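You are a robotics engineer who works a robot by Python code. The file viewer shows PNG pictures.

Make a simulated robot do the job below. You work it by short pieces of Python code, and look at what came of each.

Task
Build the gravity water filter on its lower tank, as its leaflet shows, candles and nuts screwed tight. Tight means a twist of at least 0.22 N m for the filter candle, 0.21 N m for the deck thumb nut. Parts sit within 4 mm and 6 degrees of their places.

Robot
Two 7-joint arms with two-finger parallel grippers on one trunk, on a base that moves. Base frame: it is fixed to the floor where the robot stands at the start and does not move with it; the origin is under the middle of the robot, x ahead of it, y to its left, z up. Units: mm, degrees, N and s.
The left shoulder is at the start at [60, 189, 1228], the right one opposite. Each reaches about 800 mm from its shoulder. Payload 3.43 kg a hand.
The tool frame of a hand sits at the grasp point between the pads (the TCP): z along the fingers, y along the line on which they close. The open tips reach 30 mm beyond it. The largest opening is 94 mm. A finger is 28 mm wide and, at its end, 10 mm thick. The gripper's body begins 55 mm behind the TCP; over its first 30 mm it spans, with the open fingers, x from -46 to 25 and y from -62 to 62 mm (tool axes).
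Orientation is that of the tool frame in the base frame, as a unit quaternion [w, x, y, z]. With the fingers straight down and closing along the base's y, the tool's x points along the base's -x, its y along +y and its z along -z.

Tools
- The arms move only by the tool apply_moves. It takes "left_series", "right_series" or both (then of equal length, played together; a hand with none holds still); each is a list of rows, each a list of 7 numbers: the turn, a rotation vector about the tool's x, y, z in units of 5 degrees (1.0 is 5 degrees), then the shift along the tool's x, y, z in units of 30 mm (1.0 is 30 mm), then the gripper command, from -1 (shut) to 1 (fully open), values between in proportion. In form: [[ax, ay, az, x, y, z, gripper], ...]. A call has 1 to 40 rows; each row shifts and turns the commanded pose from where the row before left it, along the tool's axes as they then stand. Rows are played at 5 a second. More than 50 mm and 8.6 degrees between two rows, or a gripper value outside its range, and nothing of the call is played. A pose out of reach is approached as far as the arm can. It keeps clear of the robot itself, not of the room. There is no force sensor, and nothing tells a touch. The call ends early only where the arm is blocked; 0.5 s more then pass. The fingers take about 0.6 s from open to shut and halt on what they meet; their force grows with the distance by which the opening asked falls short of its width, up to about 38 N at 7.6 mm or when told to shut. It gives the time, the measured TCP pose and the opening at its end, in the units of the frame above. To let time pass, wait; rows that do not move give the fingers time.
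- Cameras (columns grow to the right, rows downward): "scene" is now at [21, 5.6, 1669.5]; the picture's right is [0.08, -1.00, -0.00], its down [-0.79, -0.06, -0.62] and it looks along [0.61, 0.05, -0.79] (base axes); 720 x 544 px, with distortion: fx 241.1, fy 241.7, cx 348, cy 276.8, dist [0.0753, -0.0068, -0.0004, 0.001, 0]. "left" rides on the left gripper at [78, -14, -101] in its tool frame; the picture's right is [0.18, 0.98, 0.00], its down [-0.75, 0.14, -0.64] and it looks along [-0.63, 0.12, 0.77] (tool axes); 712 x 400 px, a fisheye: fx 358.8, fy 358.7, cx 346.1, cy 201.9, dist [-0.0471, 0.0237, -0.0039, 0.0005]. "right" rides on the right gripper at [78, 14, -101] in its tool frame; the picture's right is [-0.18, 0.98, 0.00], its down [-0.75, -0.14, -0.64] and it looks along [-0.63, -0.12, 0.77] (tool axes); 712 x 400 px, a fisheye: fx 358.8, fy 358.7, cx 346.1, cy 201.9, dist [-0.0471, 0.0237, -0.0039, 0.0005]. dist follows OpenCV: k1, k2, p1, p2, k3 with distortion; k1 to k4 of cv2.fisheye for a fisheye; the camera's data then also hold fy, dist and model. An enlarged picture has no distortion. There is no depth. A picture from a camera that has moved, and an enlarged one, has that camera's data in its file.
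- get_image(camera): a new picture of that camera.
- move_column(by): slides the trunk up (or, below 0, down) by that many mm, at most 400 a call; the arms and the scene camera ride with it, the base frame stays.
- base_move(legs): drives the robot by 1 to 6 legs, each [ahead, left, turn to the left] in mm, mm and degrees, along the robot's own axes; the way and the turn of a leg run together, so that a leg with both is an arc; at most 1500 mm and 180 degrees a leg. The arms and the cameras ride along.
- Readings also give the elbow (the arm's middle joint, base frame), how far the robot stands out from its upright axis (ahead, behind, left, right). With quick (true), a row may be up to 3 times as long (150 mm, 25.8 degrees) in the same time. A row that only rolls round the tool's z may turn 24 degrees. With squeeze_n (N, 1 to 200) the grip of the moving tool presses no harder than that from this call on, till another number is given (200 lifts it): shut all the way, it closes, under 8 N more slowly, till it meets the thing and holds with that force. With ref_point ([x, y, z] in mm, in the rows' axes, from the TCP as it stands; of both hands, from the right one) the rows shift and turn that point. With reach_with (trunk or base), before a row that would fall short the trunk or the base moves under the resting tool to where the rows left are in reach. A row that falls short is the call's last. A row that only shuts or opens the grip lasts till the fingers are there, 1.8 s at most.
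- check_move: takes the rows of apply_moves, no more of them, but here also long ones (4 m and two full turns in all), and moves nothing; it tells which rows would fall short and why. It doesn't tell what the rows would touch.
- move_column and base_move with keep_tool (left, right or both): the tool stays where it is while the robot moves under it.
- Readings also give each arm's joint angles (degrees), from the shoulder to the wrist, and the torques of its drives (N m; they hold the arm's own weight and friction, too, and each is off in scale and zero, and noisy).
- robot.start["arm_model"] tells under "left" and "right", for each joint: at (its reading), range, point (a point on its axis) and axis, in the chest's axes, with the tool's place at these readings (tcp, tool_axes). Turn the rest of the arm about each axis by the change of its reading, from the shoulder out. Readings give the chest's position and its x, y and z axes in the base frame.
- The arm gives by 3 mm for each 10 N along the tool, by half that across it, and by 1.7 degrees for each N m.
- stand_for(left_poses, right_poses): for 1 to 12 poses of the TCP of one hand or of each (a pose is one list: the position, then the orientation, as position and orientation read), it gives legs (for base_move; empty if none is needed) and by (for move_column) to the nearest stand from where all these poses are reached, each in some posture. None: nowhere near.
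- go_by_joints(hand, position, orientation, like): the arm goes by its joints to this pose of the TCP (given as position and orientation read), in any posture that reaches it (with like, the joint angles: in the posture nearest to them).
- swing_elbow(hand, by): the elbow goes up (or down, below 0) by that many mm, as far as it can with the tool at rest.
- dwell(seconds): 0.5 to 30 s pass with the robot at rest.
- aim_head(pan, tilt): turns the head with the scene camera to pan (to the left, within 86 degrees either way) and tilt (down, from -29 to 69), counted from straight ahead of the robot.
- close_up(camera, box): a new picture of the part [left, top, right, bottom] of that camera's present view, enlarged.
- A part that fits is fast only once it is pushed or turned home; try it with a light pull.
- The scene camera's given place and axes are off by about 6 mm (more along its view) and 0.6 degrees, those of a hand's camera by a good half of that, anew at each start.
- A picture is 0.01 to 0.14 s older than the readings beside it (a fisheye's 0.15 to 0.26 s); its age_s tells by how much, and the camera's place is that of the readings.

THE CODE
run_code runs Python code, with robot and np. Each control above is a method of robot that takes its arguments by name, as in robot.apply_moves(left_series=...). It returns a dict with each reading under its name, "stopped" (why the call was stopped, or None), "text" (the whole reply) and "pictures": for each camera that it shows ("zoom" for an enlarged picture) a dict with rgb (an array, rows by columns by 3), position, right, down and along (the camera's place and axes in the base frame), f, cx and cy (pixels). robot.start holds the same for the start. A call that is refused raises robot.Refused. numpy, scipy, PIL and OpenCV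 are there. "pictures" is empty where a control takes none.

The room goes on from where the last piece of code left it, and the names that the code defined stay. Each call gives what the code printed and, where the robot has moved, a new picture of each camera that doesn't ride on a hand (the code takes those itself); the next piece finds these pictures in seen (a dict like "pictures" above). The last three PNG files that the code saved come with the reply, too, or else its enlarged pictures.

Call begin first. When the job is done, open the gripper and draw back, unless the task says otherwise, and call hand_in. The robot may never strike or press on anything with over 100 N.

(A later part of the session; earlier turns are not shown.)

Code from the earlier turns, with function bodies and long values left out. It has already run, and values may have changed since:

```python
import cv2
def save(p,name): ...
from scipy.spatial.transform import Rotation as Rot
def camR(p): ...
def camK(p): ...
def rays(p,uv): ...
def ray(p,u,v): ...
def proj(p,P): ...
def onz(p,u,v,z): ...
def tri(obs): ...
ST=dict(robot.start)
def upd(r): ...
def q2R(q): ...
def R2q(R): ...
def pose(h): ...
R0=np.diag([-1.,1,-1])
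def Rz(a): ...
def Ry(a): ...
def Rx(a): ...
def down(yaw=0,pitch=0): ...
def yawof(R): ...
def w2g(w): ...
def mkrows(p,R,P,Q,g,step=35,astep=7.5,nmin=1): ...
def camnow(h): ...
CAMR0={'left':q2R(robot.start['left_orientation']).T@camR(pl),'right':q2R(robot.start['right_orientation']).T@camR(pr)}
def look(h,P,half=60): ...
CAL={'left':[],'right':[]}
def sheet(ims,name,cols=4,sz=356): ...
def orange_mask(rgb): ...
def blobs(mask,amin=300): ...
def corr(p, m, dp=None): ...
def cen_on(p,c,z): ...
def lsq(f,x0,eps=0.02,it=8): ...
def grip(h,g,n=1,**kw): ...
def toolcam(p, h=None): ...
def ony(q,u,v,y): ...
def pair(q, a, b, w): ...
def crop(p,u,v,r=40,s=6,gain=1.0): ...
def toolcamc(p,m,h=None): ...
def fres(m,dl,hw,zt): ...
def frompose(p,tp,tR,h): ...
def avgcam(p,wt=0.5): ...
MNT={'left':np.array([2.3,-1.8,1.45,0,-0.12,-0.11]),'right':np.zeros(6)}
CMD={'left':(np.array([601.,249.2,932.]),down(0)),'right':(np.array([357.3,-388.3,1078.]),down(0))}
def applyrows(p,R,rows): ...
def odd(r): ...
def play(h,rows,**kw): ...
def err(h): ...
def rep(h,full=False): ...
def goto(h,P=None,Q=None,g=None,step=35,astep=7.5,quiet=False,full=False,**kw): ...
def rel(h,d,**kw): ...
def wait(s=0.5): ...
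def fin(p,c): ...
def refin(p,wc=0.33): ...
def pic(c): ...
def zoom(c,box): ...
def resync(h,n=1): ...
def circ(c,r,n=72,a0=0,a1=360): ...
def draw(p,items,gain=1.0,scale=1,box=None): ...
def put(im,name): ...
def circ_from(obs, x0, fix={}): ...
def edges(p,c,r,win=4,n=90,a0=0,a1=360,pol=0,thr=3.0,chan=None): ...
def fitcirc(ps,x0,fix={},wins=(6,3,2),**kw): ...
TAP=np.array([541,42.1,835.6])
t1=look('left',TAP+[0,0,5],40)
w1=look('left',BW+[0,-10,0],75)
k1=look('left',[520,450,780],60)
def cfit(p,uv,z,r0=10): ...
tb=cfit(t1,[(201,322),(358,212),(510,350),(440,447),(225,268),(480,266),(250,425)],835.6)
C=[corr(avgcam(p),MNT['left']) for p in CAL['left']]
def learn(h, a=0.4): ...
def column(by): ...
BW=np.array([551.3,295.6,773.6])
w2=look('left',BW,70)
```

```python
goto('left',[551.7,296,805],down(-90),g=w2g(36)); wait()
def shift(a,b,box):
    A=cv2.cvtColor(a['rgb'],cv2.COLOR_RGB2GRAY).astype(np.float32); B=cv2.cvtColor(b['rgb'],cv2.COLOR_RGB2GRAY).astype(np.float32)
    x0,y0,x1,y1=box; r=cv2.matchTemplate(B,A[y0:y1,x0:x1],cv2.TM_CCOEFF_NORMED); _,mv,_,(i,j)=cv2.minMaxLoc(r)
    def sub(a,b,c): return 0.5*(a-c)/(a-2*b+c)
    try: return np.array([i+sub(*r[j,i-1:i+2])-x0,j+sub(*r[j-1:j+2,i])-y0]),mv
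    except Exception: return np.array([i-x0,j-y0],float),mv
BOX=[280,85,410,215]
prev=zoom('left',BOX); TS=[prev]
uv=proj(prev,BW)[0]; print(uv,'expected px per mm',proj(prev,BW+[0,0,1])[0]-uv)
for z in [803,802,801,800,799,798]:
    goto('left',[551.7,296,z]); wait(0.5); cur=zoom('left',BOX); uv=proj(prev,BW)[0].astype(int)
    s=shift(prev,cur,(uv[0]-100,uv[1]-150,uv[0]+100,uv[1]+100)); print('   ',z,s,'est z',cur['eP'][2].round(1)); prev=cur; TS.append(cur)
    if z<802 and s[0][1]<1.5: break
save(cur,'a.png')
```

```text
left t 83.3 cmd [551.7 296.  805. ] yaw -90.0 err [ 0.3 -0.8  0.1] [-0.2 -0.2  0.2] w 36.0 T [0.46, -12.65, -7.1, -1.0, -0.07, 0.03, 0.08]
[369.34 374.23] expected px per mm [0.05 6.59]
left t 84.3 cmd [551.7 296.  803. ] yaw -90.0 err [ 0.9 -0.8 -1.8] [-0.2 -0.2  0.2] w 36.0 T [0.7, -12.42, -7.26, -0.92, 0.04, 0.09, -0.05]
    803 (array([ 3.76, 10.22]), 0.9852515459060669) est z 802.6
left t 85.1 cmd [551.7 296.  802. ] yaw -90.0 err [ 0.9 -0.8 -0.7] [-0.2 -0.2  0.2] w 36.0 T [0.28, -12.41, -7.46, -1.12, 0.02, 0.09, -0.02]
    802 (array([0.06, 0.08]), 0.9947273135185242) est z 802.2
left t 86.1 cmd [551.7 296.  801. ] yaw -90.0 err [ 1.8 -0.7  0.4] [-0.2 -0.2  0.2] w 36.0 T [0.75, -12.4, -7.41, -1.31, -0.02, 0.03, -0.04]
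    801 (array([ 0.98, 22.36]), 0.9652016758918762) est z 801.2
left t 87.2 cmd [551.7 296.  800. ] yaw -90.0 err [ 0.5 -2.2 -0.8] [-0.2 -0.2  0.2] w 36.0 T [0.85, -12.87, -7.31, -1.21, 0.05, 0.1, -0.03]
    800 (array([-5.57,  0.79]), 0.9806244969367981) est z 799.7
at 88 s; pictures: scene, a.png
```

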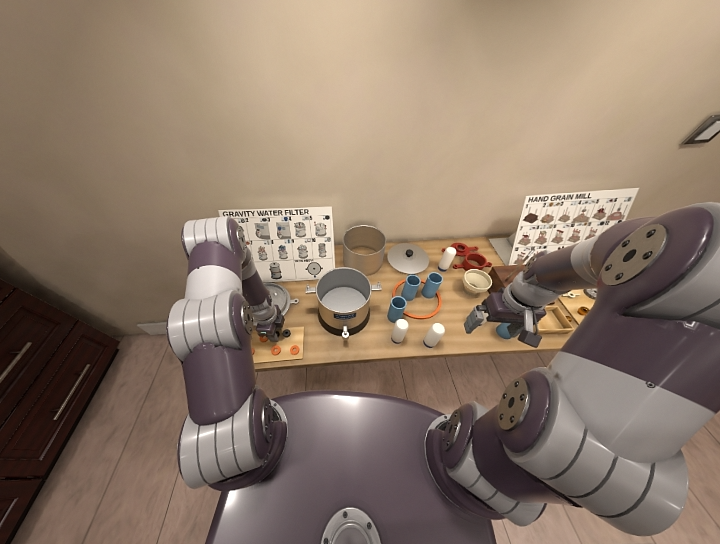

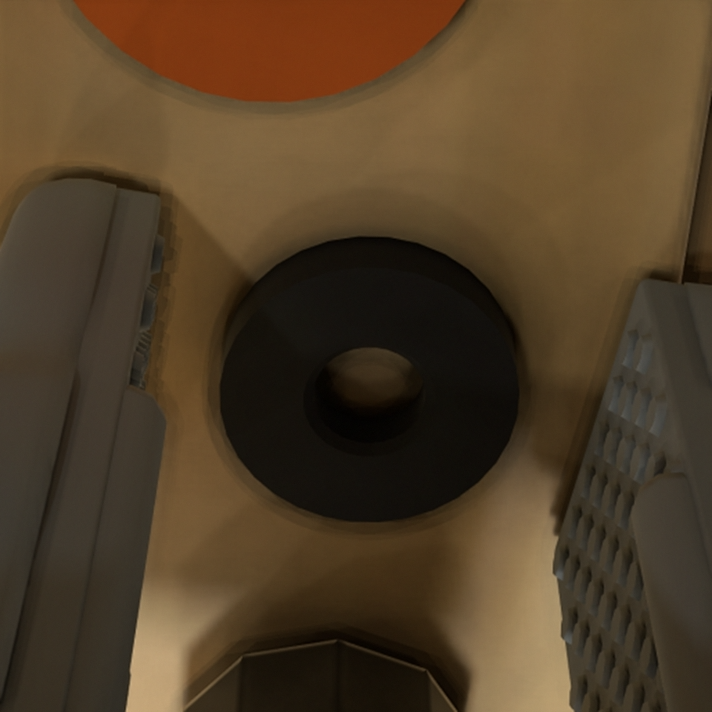

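```python
for z in [798.5,797]:
    goto('left',[551.7,296,z]); wait(0.5); cur=zoom('left',BOX); uv=proj(prev,BW)[0].astype(int)
    s=shift(prev,cur,(uv[0]-100,uv[1]-150,uv[0]+100,uv[1]+100)); print('   ',z,s,'est z',cur['eP'][2].round(1),ST['left_joint torques']); prev=cur; TS.append(cur)
save(cur,'a.png')
```

```text
left t 88.3 cmd [551.7 296.  798.5] yaw -90.0 err [ 1.3 -1.8 -0.8] [-0.2 -0.2  0.2] w 36.0 T [0.28, -12.16, -7.61, -0.31, -0.04, 0.14, 0.0]
    798.5 (array([-8.34,  7.26]), 0.9791080951690674) est z 798.5 [0.47, -12.81, -7.36, -1.23, -0.01, 0.13, -0.01]
left t 89.2 cmd [551.7 296.  797. ] yaw -90.0 err [ 0.3 -0.5  1.8] [-0.2 -0.2  0.2] w 36.0 T [1.05, -10.8, -6.87, -1.25, 0.07, -0.06, -0.05]
    797 (array([0.65, 9.91]), 0.9834854006767273) est z 797.9 [0.67, -10.55, -6.82, -0.95, -0.07, 0.09, 0.0]
at 90 s; pictures: scene, a.png
```

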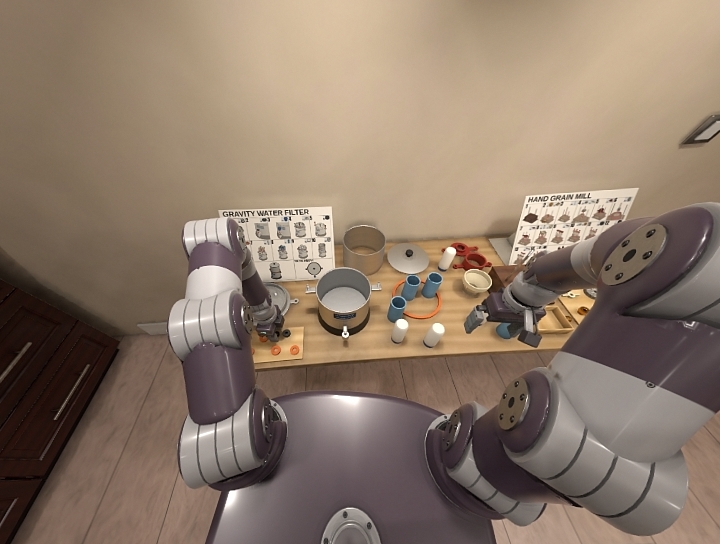

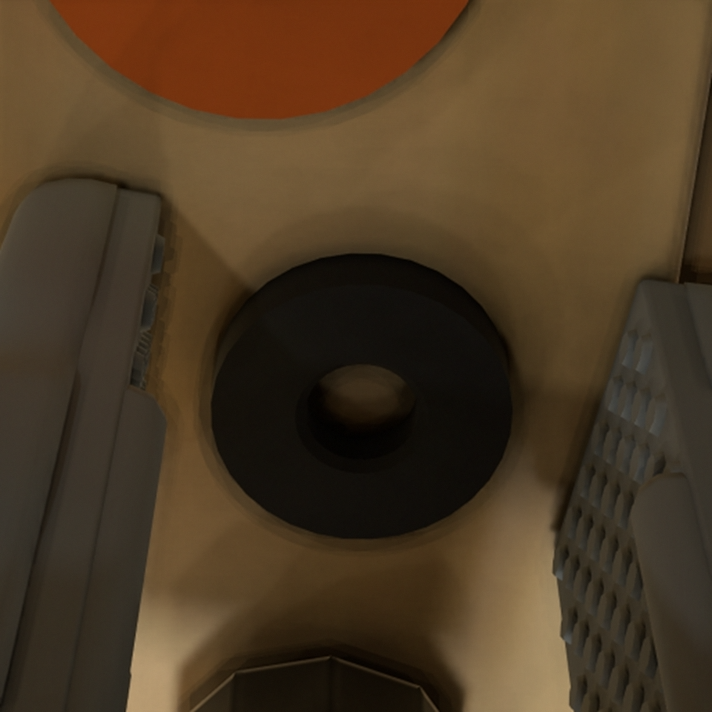

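```python
def intool(p):
    # camera of the picture, in a frame fixed to the tool: origin TCP, axes like the base's with the hand straight down at yaw 0
    h=p['cam']; s=-1 if h=='left' else 1; m=MNT[h]; q=dict(p)
    q['position']=R0@(np.array([78,14*s,-101.])+m[:3]); C=R0@Rot.from_rotvec(np.radians(m[3:])).as_matrix()@CAMR0[h]
    q['right'],q['down'],q['along']=C.T; return q
q=intool(cur)
print(fitcirc([q],[0,0,-25.3,12],{3:12.0},wins=(25,8,3),a0=-90,a1=90), cfit(q,[(211,410),(362,539),(512,410),(250,505),(470,505)],-25.3))
goto('left',[551.5,296,799.3]); 
grip('left',-1,squeeze_n=15); wait(0.5); rep('left')
goto('left',[551.5,296,830],step=10); wait()
hw=zoom('left',BOX); save(hw,'a.png')
```

```text
(array([  0.21,  -0.73, -25.38,  12.  ]), 0.02, 91) [  0.44  -0.69 -25.3   12.06]
left t 90.2 cmd [551.5 296.  799.3] yaw -90.0 err [-0.1 -1.2 -0.6] [-0.2 -0.2  0.2] w 36.0 T [0.66, -12.66, -7.24, -1.35, 0.05, 0.17, -0.02]
left t 91.7 cmd [551.5 296.  799.3] yaw -90.0 err [0.3 0.  1. ] [-0.3 -0.   0.1] w 22.9 T [0.58, -11.98, -7.07, -1.24, 0.02, 0.05, 0.0]
left t 92.9 cmd [551.5 296.  830. ] yaw -90.0 err [-0.7 -2.   1.7] [-0.3 -0.2  0.1] w 22.9 T [0.54, -11.56, -7.54, -1.94, -0.05, 0.27, 0.08]
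at 93 s; pictures: scene, a.png
```

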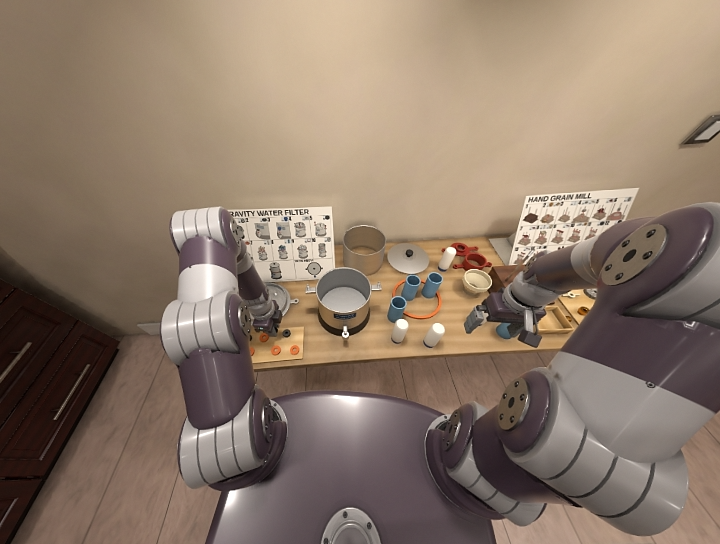

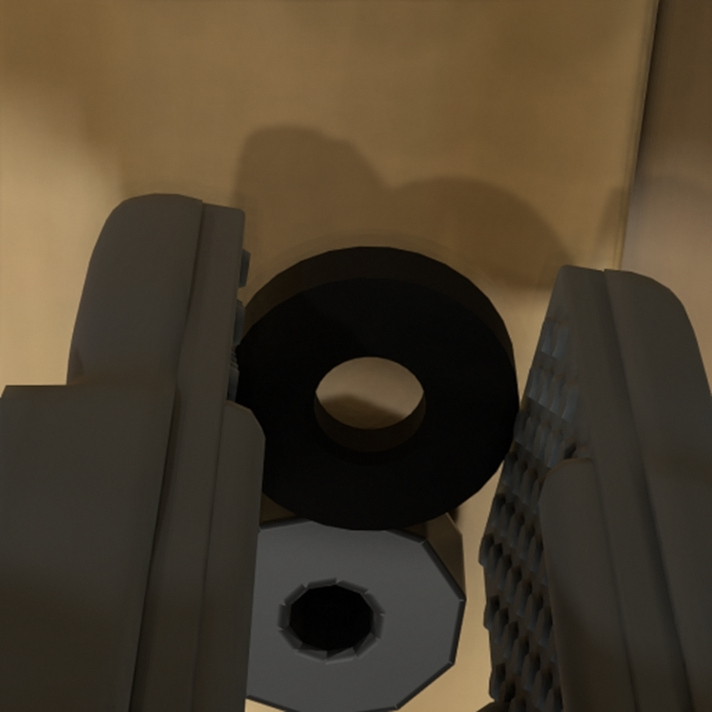

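```python
q=intool(hw)
print('in hand',cfit(q,[(520,400),(370,530),(470,497),(280,505),(375,278),(300,295),(460,303)],-25.6))
TAP=np.array([540.6,41.5,835.6])
goto('left',[530,296,900],quiet=True)
goto('left',[510,200,940],down(-30),quiet=True)
goto('left',[520,41.5,940],down(7),quiet=True); print(learn('left'))
goto('left',[540.6,41.5,905],down(7),full=True); wait(); print(learn('left'))
BOX2=[270,45,420,195]
t2=zoom('left',BOX2); put(draw(t2,[circ(TAP,11.9),circ(TAP+[0,0,17],4)]),'a.png')
```

```text
in hand [ -0.48  -0.07 -25.6   11.83]
[-1.76  0.42 -1.49]
left t 99.5 cmd [540.6  41.5 905. ] yaw 7.0 err [ 0.1  0.3 -1.2] [-0.3 -0.1 -0.2] w 22.9 T [0.21, -11.35, -7.78, -1.95, -0.05, 0.04, -0.01] J [-25.1, 37.9, 12.6, 114.8, 0.8, 14.4, 31.0]
[-0.02  0.38 -0.61]
at 100 s; pictures: scene, a.png
```

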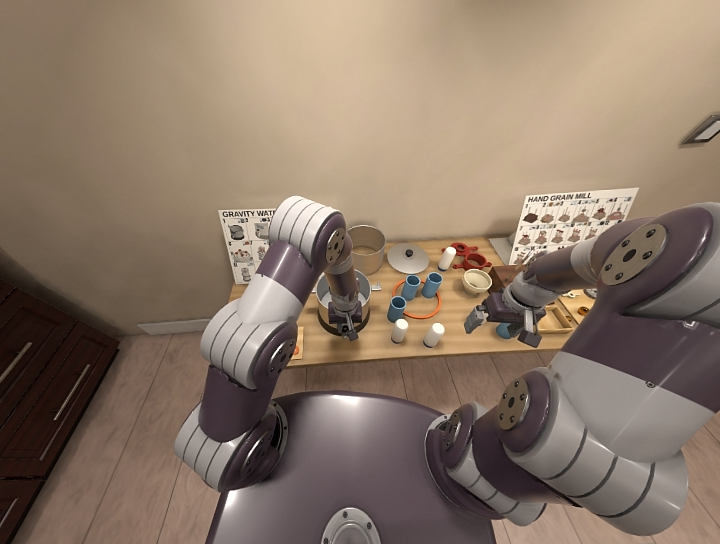

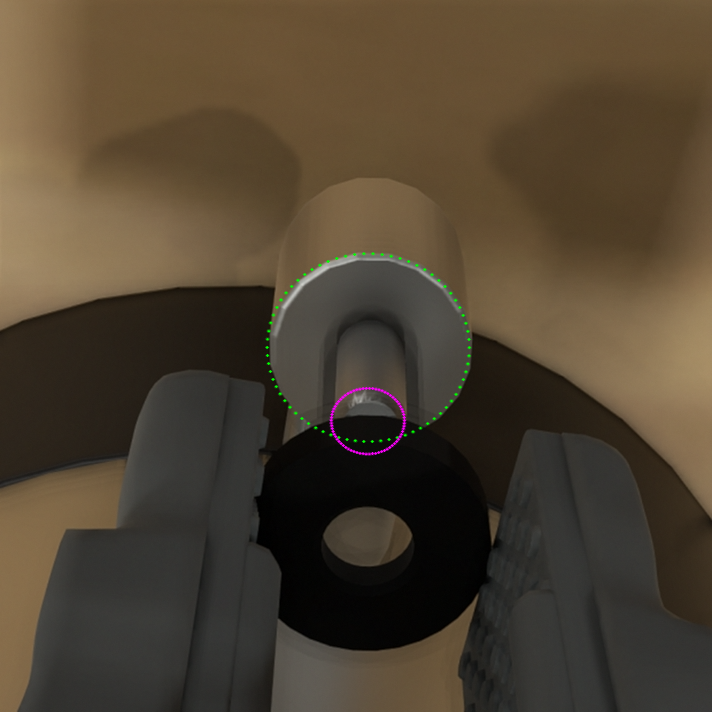

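```python
goto('left',[540.9,41.8,887],step=8); wait()
a=zoom('left',BOX2)
goto('left',[540.9,41.8,878],step=3); wait(); rep('left')
b=zoom('left',BOX2)
sheet([draw(x,[circ(TAP,11.9),circ(TAP+[0,0,17],4)],gain=1.6) for x in (a,b)],'a.png',2,712)
```

```text
left t 100.9 cmd [540.9  41.8 887. ] yaw 6.9 err [ 0.6 -0.4  1.5] [-0.2 -0.1 -0.1] w 22.9 T [0.95, -11.77, -7.54, -1.69, 0.06, 0.09, -0.03]
left t 102.3 cmd [540.9  41.8 878. ] yaw 6.9 err [ 0.5 -0.1  0.9] [-0.1  0.  -0.1] w 22.9 T [-0.06, -11.04, -8.18, -2.91, 0.06, -0.18, 0.0]
left t 102.8 cmd [540.9  41.8 878. ] yaw 6.9 err [ 0.5 -0.2  0.9] [ 0.   0.  -0.1] w 22.9 T [0.11, -11.94, -8.64, -2.96, 0.08, -0.34, 0.02]
at 103 s; pictures: scene, a.png
```

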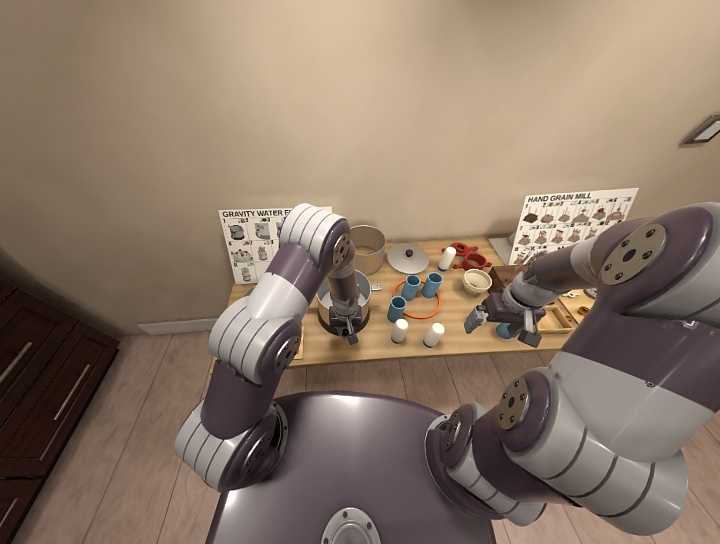

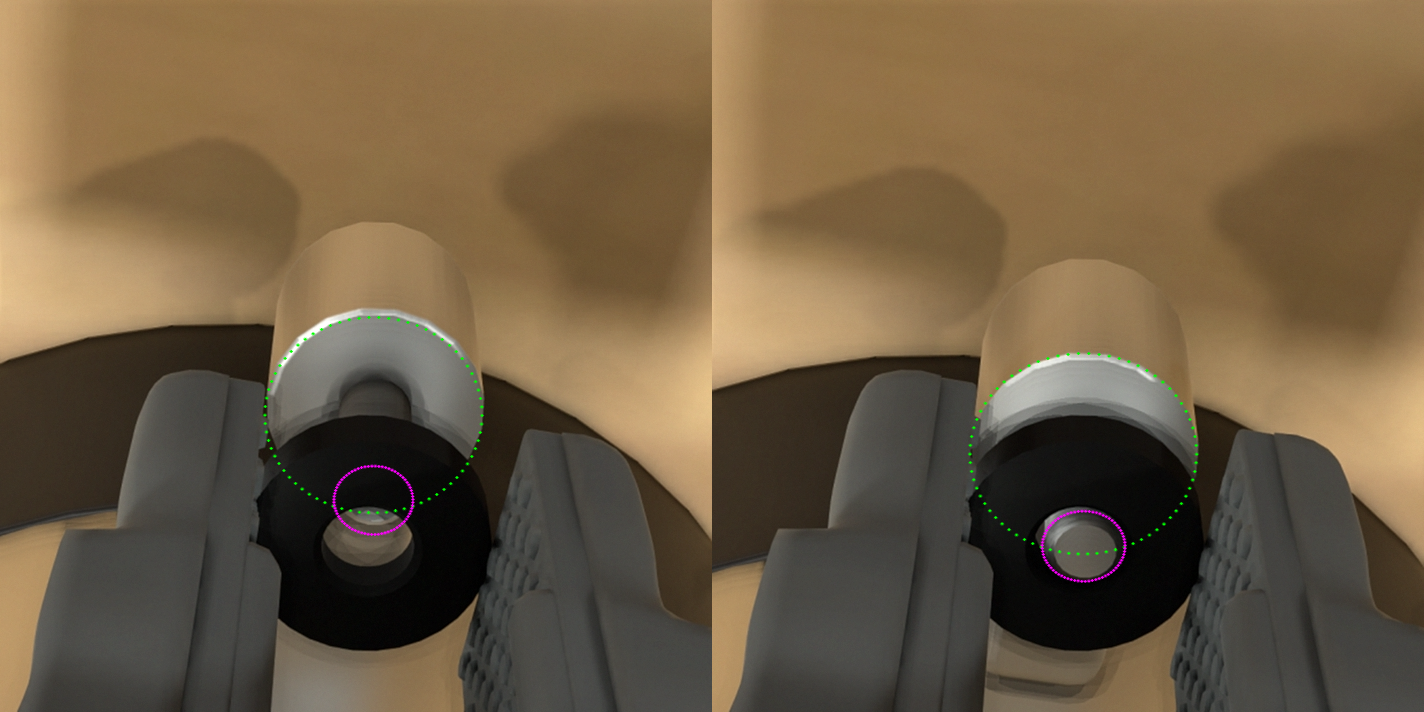

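```python
goto('left',[541.3,42.3,870],step=3); wait(); rep('left')
a=zoom('left',BOX2)
grip('left',w2g(36)); wait(0.5)
goto('left',[538,42,905],step=12); goto('left',[510,38,905]); wait()
b=look('left',TAP,45)
sheet([draw(x,[circ(TAP,11.9),circ(TAP+[0,0,4.4],12)],gain=1.6) for x in (a,b)],'a.png',2,712)
```

```text
left t 103.6 cmd [541.3  42.3 870. ] yaw 6.9 err [-0.1 -0.3  1.3] [-0.2  0.  -0.2] w 23.0 T [1.21, -11.92, -7.93, -2.68, -0.04, -0.41, -0.09]
left t 104.1 cmd [541.3  42.3 870. ] yaw 6.9 err [-0.1 -0.3  1.2] [-0.2  0.  -0.2] w 23.2 T [1.07, -11.78, -8.41, -2.72, -0.01, -0.31, 0.01]
left t 106.5 cmd [538.  42. 905.] yaw 6.9 err [0.1 0.  2.2] [-0.2  0.  -0.2] w 36.0 T [0.74, -10.84, -7.85, -2.57, 0.04, 0.13, 0.02]
left t 107.2 cmd [510.  38. 905.] yaw 6.9 err [-0.9  0.7  2.8] [ 0.  -0.1 -0.1] w 36.0 T [0.1, -10.53, -7.42, -1.86, 0.06, 0.19, -0.07]
at 108 s; pictures: scene, a.png
```

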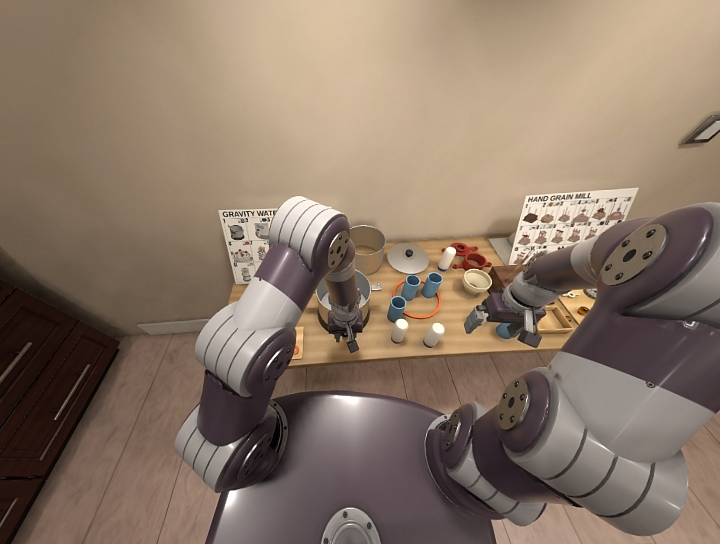

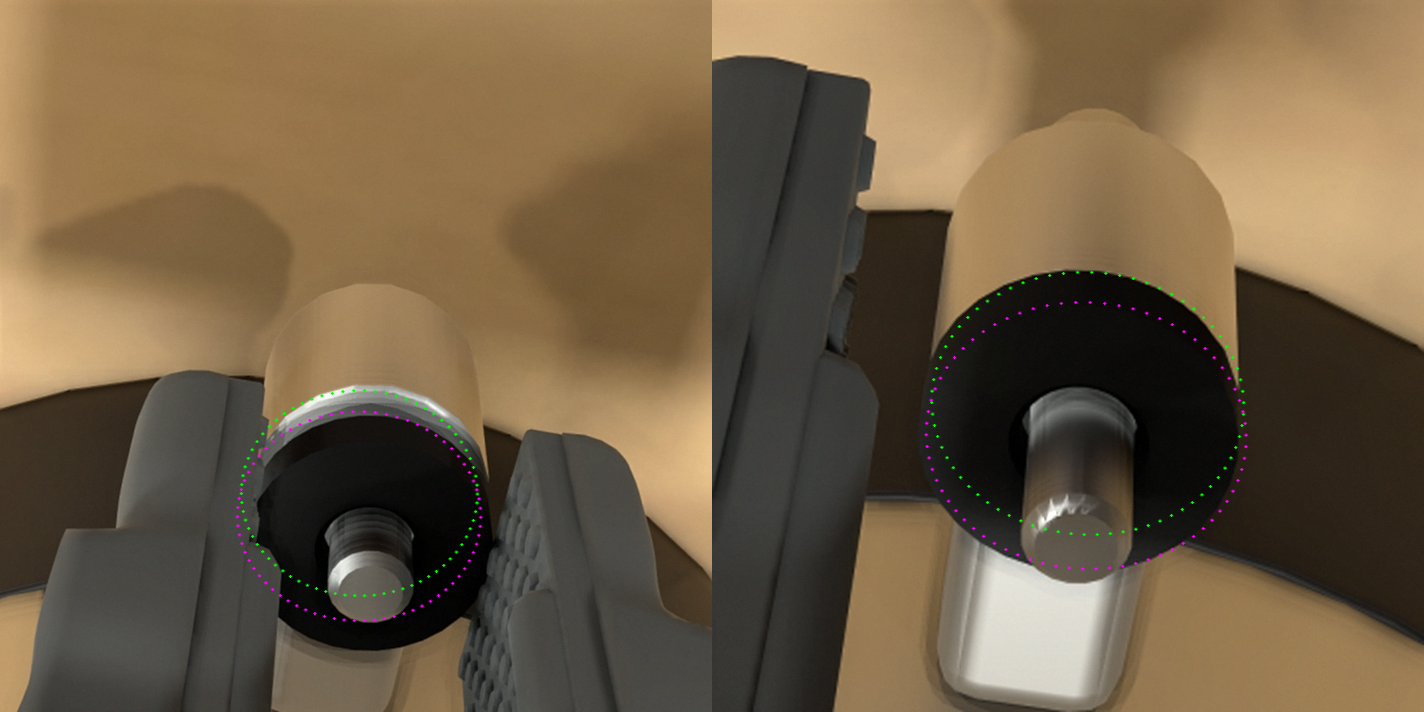

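```python
def polyang(p,uv,z,n):
    X=np.array([onz(p,u,v,z) for u,v in uv]); c=cfit(p,uv,z)
    a=np.arctan2(X[:,1]-c[1],X[:,0]-c[0]); return c,np.degrees(np.angle(np.exp(1j*n*a).mean()))/n
print(polyang(k1,[(319,75),(404,72),(488,103),(540,172),(541,254),(500,325),(428,370),(344,378),(266,351),(213,290),(202,211),(240,131)],792.5,12))
print(polyang(w1,[(79,380),(155,385),(220,427),(241,488),(222,545),(165,572),(95,567),(37,530),(27,412)],784,10))
KN=np.array([495,444.6,792.5])
goto('left',[490,42,950],quiet=True); learn('left')
goto('left',[470,300,900],down(0),g=1,quiet=True); learn('left')
goto('left',[492,380,835],down(80),full=True); wait(); print(learn('left'))
k2=look('left',KN-[0,0,10],50)
goto('left',[492,400,880],down(40),quiet=True)
goto('left',[495,444.6,850],down(0),g=w2g(50)); wait(); print(learn('left'))
k3=look('left',KN-[0,0,10],60)
sheet([draw(x,[circ(KN,15)],gain=1.3) for x in (k2,k3)],'a.png',2,712)
```

```text
(array([495.05, 444.62, 792.5 ,  15.11]), np.float64(2.818747797716771))
(array([554.57, 257.19, 784.  ,  14.  ]), np.float64(-13.230478334822976))
left t 113.3 cmd [492. 380. 835.] yaw 80.0 err [ 1.2 -0.5 -0.7] [ 0.2 -0.   0. ] w 93.8 T [0.39, -12.03, -6.81, -1.69, -0.07, 0.1, 0.03] J [35.5, 48.5, 14.1, 114.3, -1.2, 2.9, 45.6]
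[ 0.75  0.22 -0.27]
left t 117.2 cmd [495.  444.6 850. ] yaw 0.0 err [ 1.8 -0.1 -0.3] [-0.1  0.1  0.2] w 59.9 T [0.3, -13.05, -7.96, -1.92, -0.04, 0.14, -0.03]
[0.61 1.09 0.98]
at 118 s; pictures: scene, a.png
```

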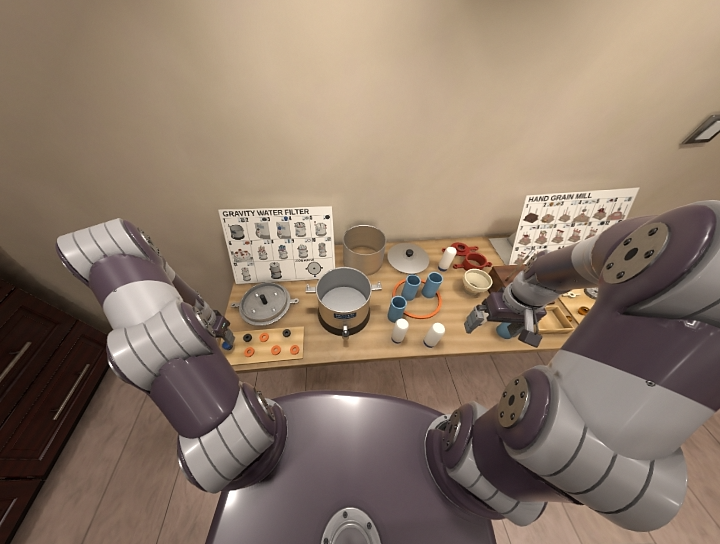

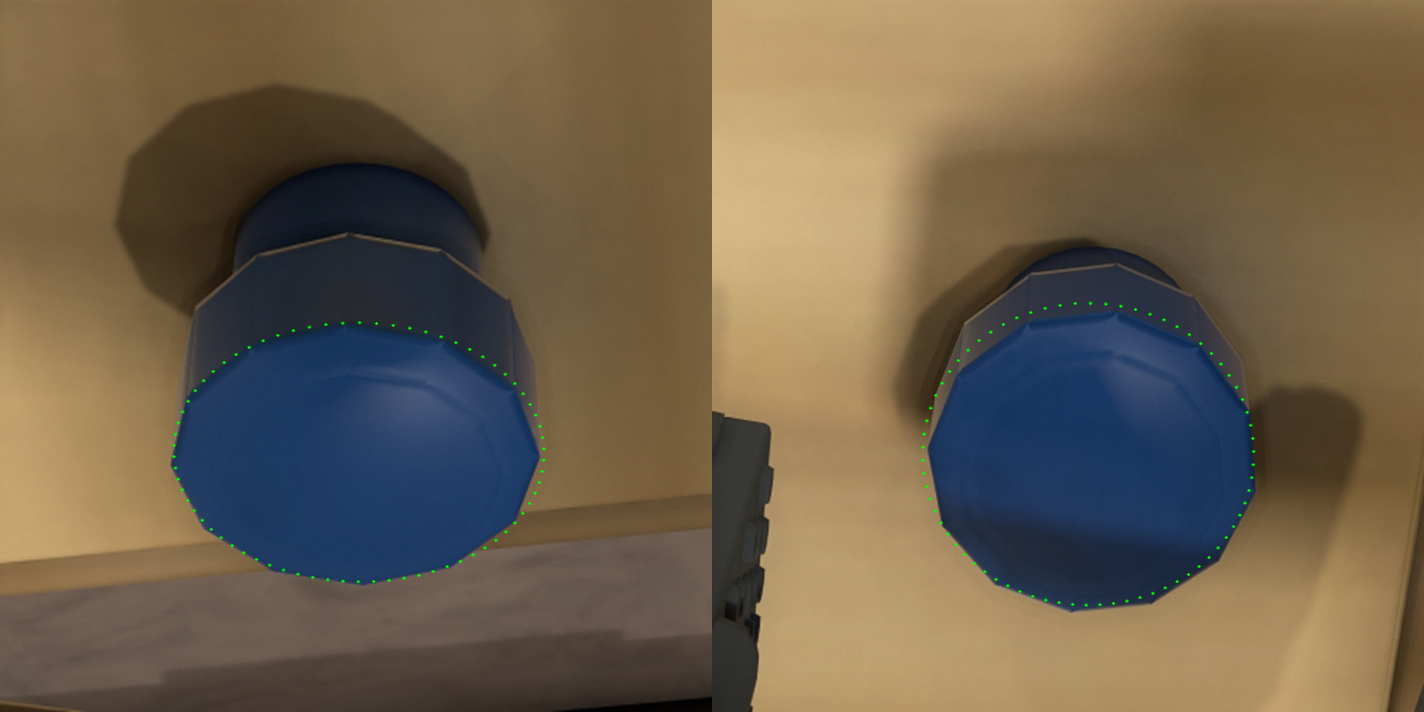

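```python
goto('left',[495.4,444.7,830],down(17.8),g=w2g(46),quiet=True)
goto('left',[495.4,444.7,807],step=10); wait()
a=zoom('left',[270,80,430,240])
grip('left',-1,squeeze_n=30); wait(0.5); rep('left')
zg=(pose('left')[0][2]+CMD['left'][0][2])/2
goto('left',[495.4,444.7,860],step=15); wait()
b=zoom('left',[270,80,430,240])
sheet([draw(a,[circ(KN,15)],gain=1.3),draw(intool(b),[circ([0,0,792.5-807],15),circ([0,0,768.5-807],11.5)],gain=1.3)],'a.png',2,712)
```

```text
left t 120.4 cmd [495.4 444.7 807. ] yaw 17.8 err [-0.3 -2.1  2. ] [-0.   0.1  0. ] w 45.9 T [0.98, -13.11, -7.39, -1.49, 0.07, 0.07, -0.02]
left t 122.3 cmd [495.4 444.7 807. ] yaw 17.8 err [-0.6 -0.8  1.9] [-0.1 -0.   0. ] w 28.3 T [0.55, -12.85, -7.89, -1.66, 0.03, 0.1, -0.05]
left t 123.6 cmd [495.4 444.7 860. ] yaw 17.8 err [ 0.1 -2.6  1.6] [-0.1 -0.   0. ] w 28.3 T [1.44, -12.93, -7.85, -1.98, 0.08, 0.17, -0.07]
at 124 s; pictures: scene, a.png
```

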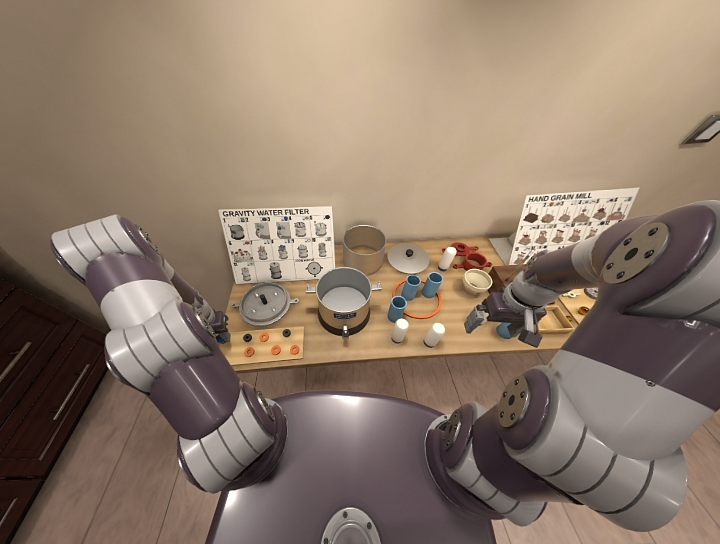

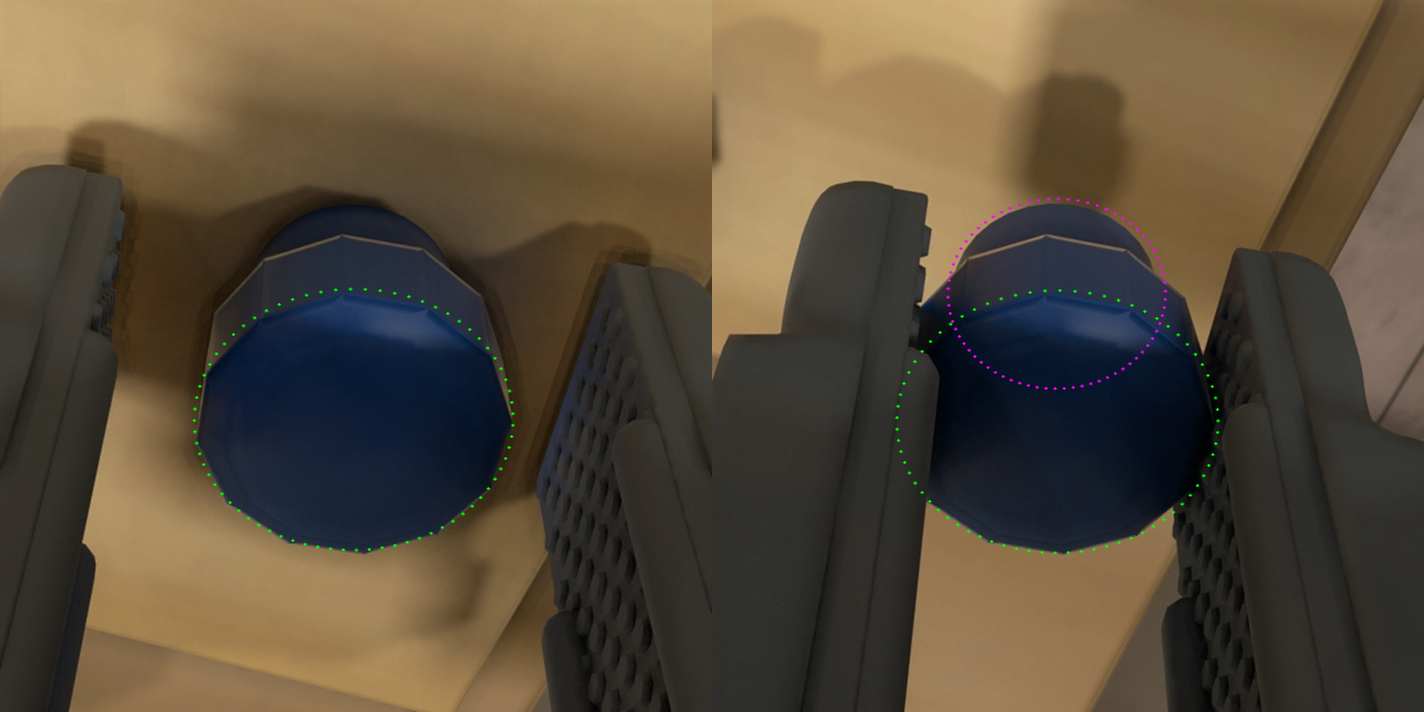

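```python
goto('left',[495,400,900],quiet=True); print(learn('left'))
goto('left',[510,200,950],down(7),quiet=True); print(learn('left'))
goto('left',[520,41.5,950],down(7),quiet=True); print(learn('left'))
goto('left',[540.8,41.8,915],down(7)); wait(); print(learn('left'))
a=zoom('left',BOX2)
goto('left',[540.8,41.8,897],step=6); wait()
b=zoom('left',BOX2)
def held(p,dz,off=(0,0)):
    # world point of a spot on the tool's axis, dz below the TCP (off: ahead, left in the hand-down frame)
    return p['eP']+p['eR']@R0@np.array([off[0],off[1],-dz])
sheet([draw(x,[circ(TAP,12),circ(TAP+[0,0,17],4),circ([*x['eP'][:2],835.6],12)],gain=1.6) for x in (a,b)],'a.png',2,712)
```

```text
[ 1.13 -0.98  1.74]
[0.66 0.09 0.17]
[-0.58 -3.09 -1.94]
left t 129.0 cmd [540.8  41.8 915. ] yaw 7.0 err [ 0.7 -1.3  0.6] [ 0.  -0.1  0.1] w 28.3 T [0.21, -11.52, -8.14, -1.88, -0.05, 0.1, 0.02]
[ 0.53 -2.12  0.66]
left t 131.2 cmd [540.8  41.8 897. ] yaw 7.0 err [0.6 1.7 0.3] [-0.  -0.1  0.1] w 28.3 T [0.6, -11.13, -7.74, -1.9, -0.1, 0.09, 0.04]
at 132 s; pictures: scene, a.png
```

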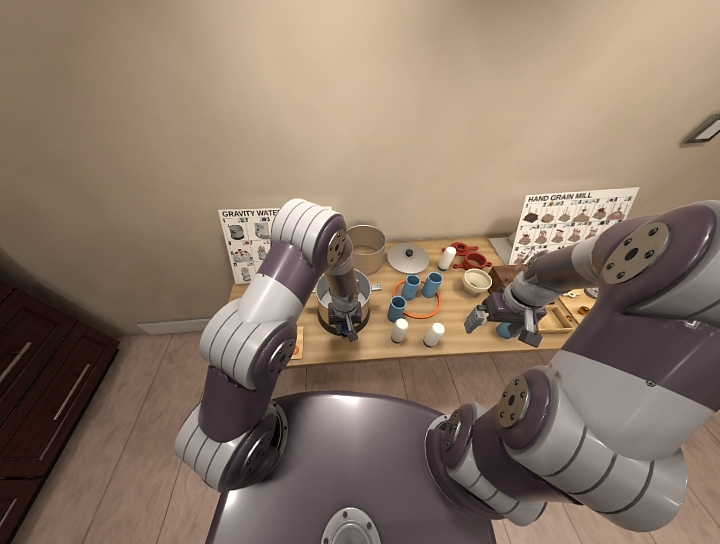

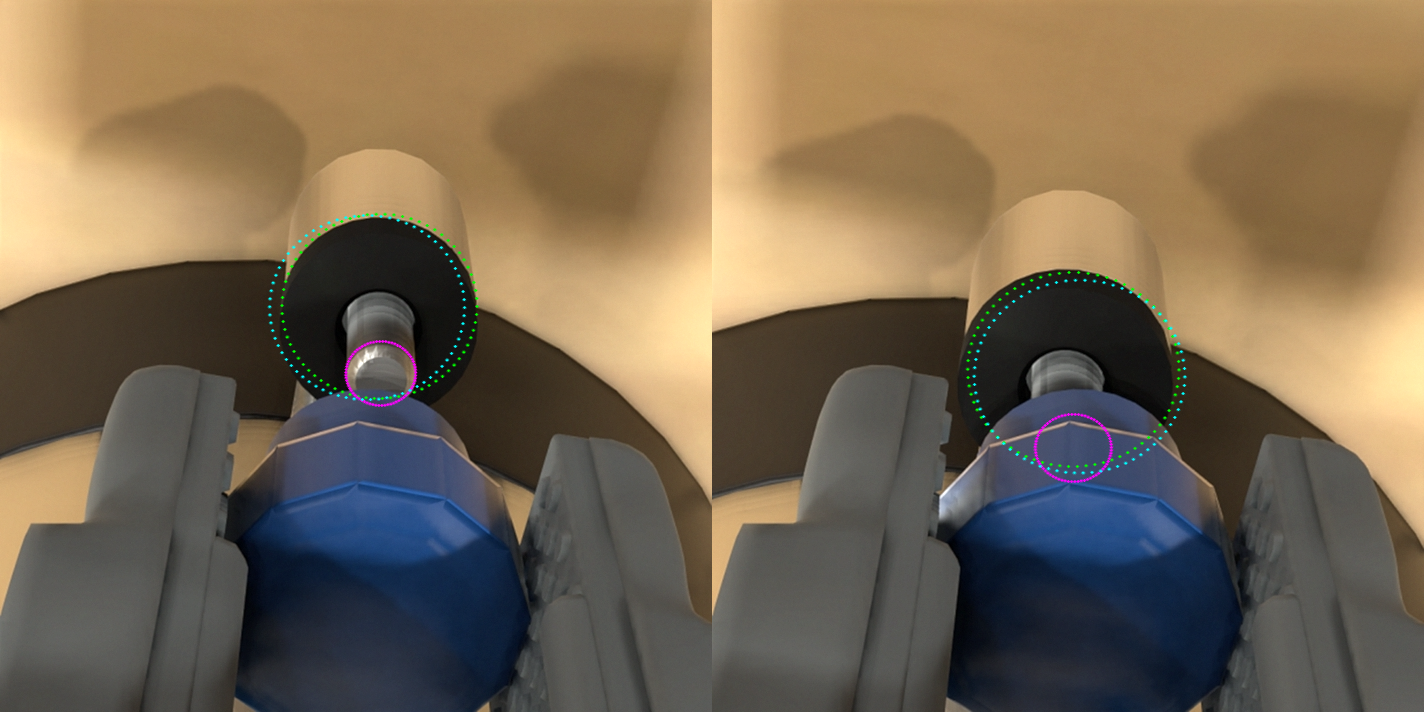

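```python
def t2w(h,d):
    # shift given in the hand-down frame (ahead, left, up) -> base frame
    return CMD[h][1]@R0@np.array(d,float)
def tapoff(p):
    q=intool(p); z=835.6-CMD['left'][0][2]
    x,m,n=fitcirc([q],[0,0,z,12],{2:z,3:12.0},wins=(22,8,3),a0=110,a1=250,pol=1)
    return x,m,n
x,m,n=tapoff(b); print(x,m,n)
rel('left',t2w('left',[x[0]-0.2,x[1],0])); wait()
b=zoom('left',BOX2); x,m,n=tapoff(b); print(x,m,n)
put(draw(intool(b),[circ(x,12),circ([0.2,0,x[2]],12)],gain=1.6),'a.png')
```

```text
[ -0.99  -1.89 -61.4   12.  ] 0.02 92
left t 132.2 cmd [539.9  39.8 897. ] yaw 7.0 err [0.9 1.6 0.2] [ 0.1 -0.1  0.1] w 28.3 T [0.89, -11.67, -7.79, -1.69, 0.05, 0.09, -0.03]
[  0.17  -0.18 -61.4   12.  ] 0.02 91
at 133 s; pictures: scene, a.png
```

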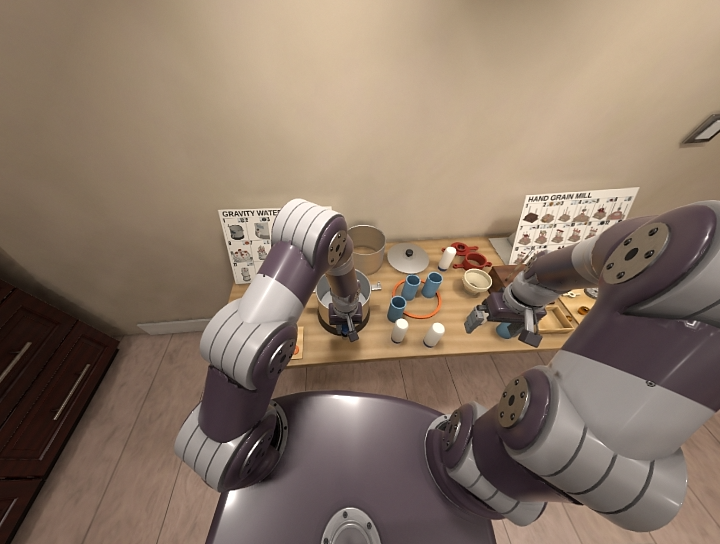

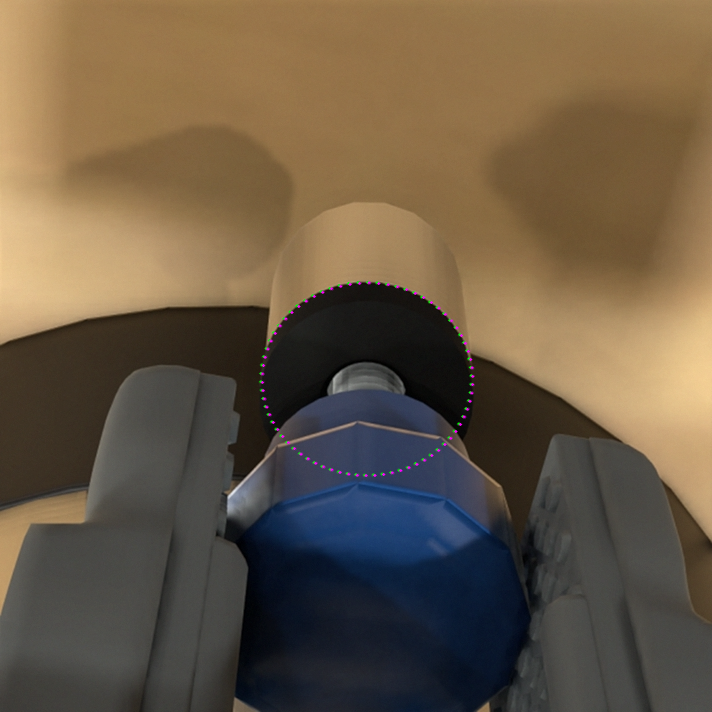

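```python
AM=robot.start['arm_model']
def fk(h,J=None):
    m=AM[h]; J=np.array(ST[h+'_joint angles'] if J is None else J)
    Rc=np.array(ST['chest axes']).T; pc=np.array(ST['chest position'])
    R=np.eye(3); t=np.zeros(3); P=[];A=[]
    for k in range(7):
        a=R@np.array(m['axis'][k]); p=R@np.array(m['point'][k])+t; P.append(p);A.append(a)
        Q=Rot.from_rotvec(a/np.linalg.norm(a)*np.radians(J[k]-m['at'][k])).as_matrix(); R=Q@R; t=Q@(t-p)+p
    tcp=R@np.array(m['tcp'])+t
    return Rc@tcp+pc,[Rc@p+pc for p in P],[Rc@a for a in A]
SIG=np.array([0.35,0.35,0.25,0.25,0.06,0.06,0.05])
def tq(h): return np.array(ST[h+'_joint torques'],float)
def force(h,T0,T=None,dz=30):
    # force that the hand puts on the world, at dz below the TCP; and the twist of joint 7
    T=tq(h) if T is None else T
    tcp,P,A=fk(h); c=tcp+CMD[h][1][:,2]*dz
    Jm=np.array([np.cross(a,(c-p)/1000) for p,a in zip(P,A)])
    F=np.linalg.lstsq(Jm[:6]/SIG[:6,None],(T-T0)[:6]/SIG[:6],rcond=None)[0]
    return F
def tqavg(h,n=3):
    L=[]
    for i in range(n): wait(0.5); L.append(tq(h))
    return np.mean(L,0)
print(fk('left')[0],pose('left')[0])
T0=tqavg('left'); print(T0)
ims=[]
for z in [893,890,887,884,881,878]:
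    P=CMD['left'][0].copy(); P[2]=z; goto('left',P,step=2,quiet=True); T=tqavg('left',2)
    F=force('left',T0,T); b=zoom('left',BOX2); print(z,'F',F.round(1),'err',err('left')[0].round(1),tapoff(b)[0]); ims.append(b)
    if F[2]<-10: break
sheet([draw(x,[],gain=1.6) for x in ims],'a.png',3,480)
```

```text
[541.12  42.32 897.33] [540.9  41.7 897.1]
[  0.44 -11.2   -7.8   -2.07   0.02   0.15   0.01]
893 F [0.2 0.2 0.2] err [ 0.6  1.7 -0.5] [  0.99   0.27 -57.4   12.  ]
890 F [ 0.1 -2.  -1.7] err [-0.1  1.4  0. ] [  0.55  -0.22 -54.4   12.  ]
887 F [ 0.1 -2.5 -2.7] err [ 0.  -0.2  0.4] [  0.57  -0.24 -51.4   12.  ]
884 F [ 0.3 -2.4 -5.2] err [1.  1.6 2.2] [ -0.06  -0.41 -48.4   12.  ]
881 F [  0.9  -0.8 -10.2] err [0.7 1.1 3.1] [ -0.69  -0.54 -45.4   12.  ]
at 142 s; pictures: scene, a.png
```

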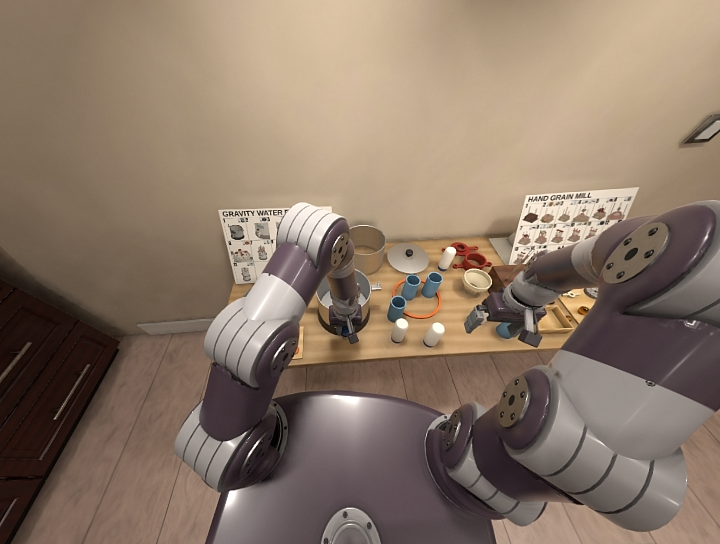

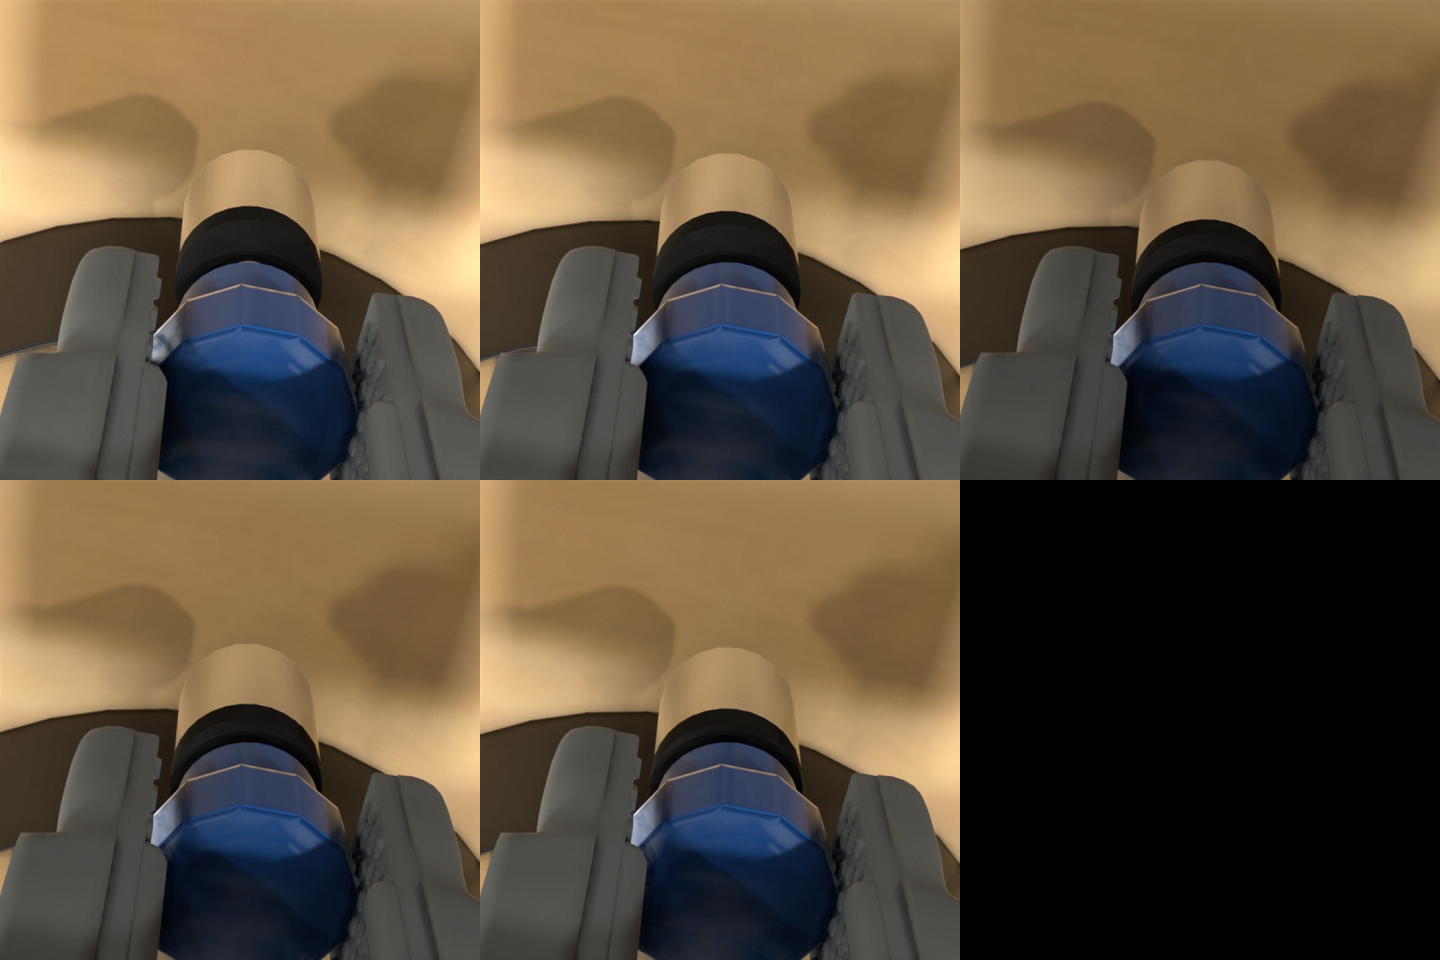

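```python
ims=[]
for z in [878,875.5,873,871]:
    P=CMD['left'][0].copy(); P[2]=z; goto('left',P,step=2,quiet=True,squeeze_n=38); T=tqavg('left',2)
    F=force('left',T0,T); b=zoom('left',BOX2); print(z,'F',F.round(1),'err',err('left')[0].round(1),'z',b['eP'][2].round(1),tapoff(b)[0]); ims.append(b)
    if F[2]<-26: break
sheet([draw(x,[],gain=1.6) for x in ims],'a.png',2,600)
```

```text
878 F [-0.1 -2.5 -7.7] err [0.9 2.1 2.6] z 880.3 [ -0.31  -0.47 -42.4   12.  ]
875.5 F [  0.1  -3.4 -13.4] err [0.8 2.1 4.9] z 880.2 [ -1.45  -0.72 -39.9   12.  ]
873 F [  0.8  -3.  -18.3] err [0.8 2.1 7.4] z 880.1 [ -2.63  -1.02 -37.4   12.  ]
871 F [  0.7  -4.5 -23.5] err [0.8 2.1 9.3] z 879.9 [ -2.47  -1.12 -35.4   12.  ]
at 149 s; pictures: scene, a.png
```

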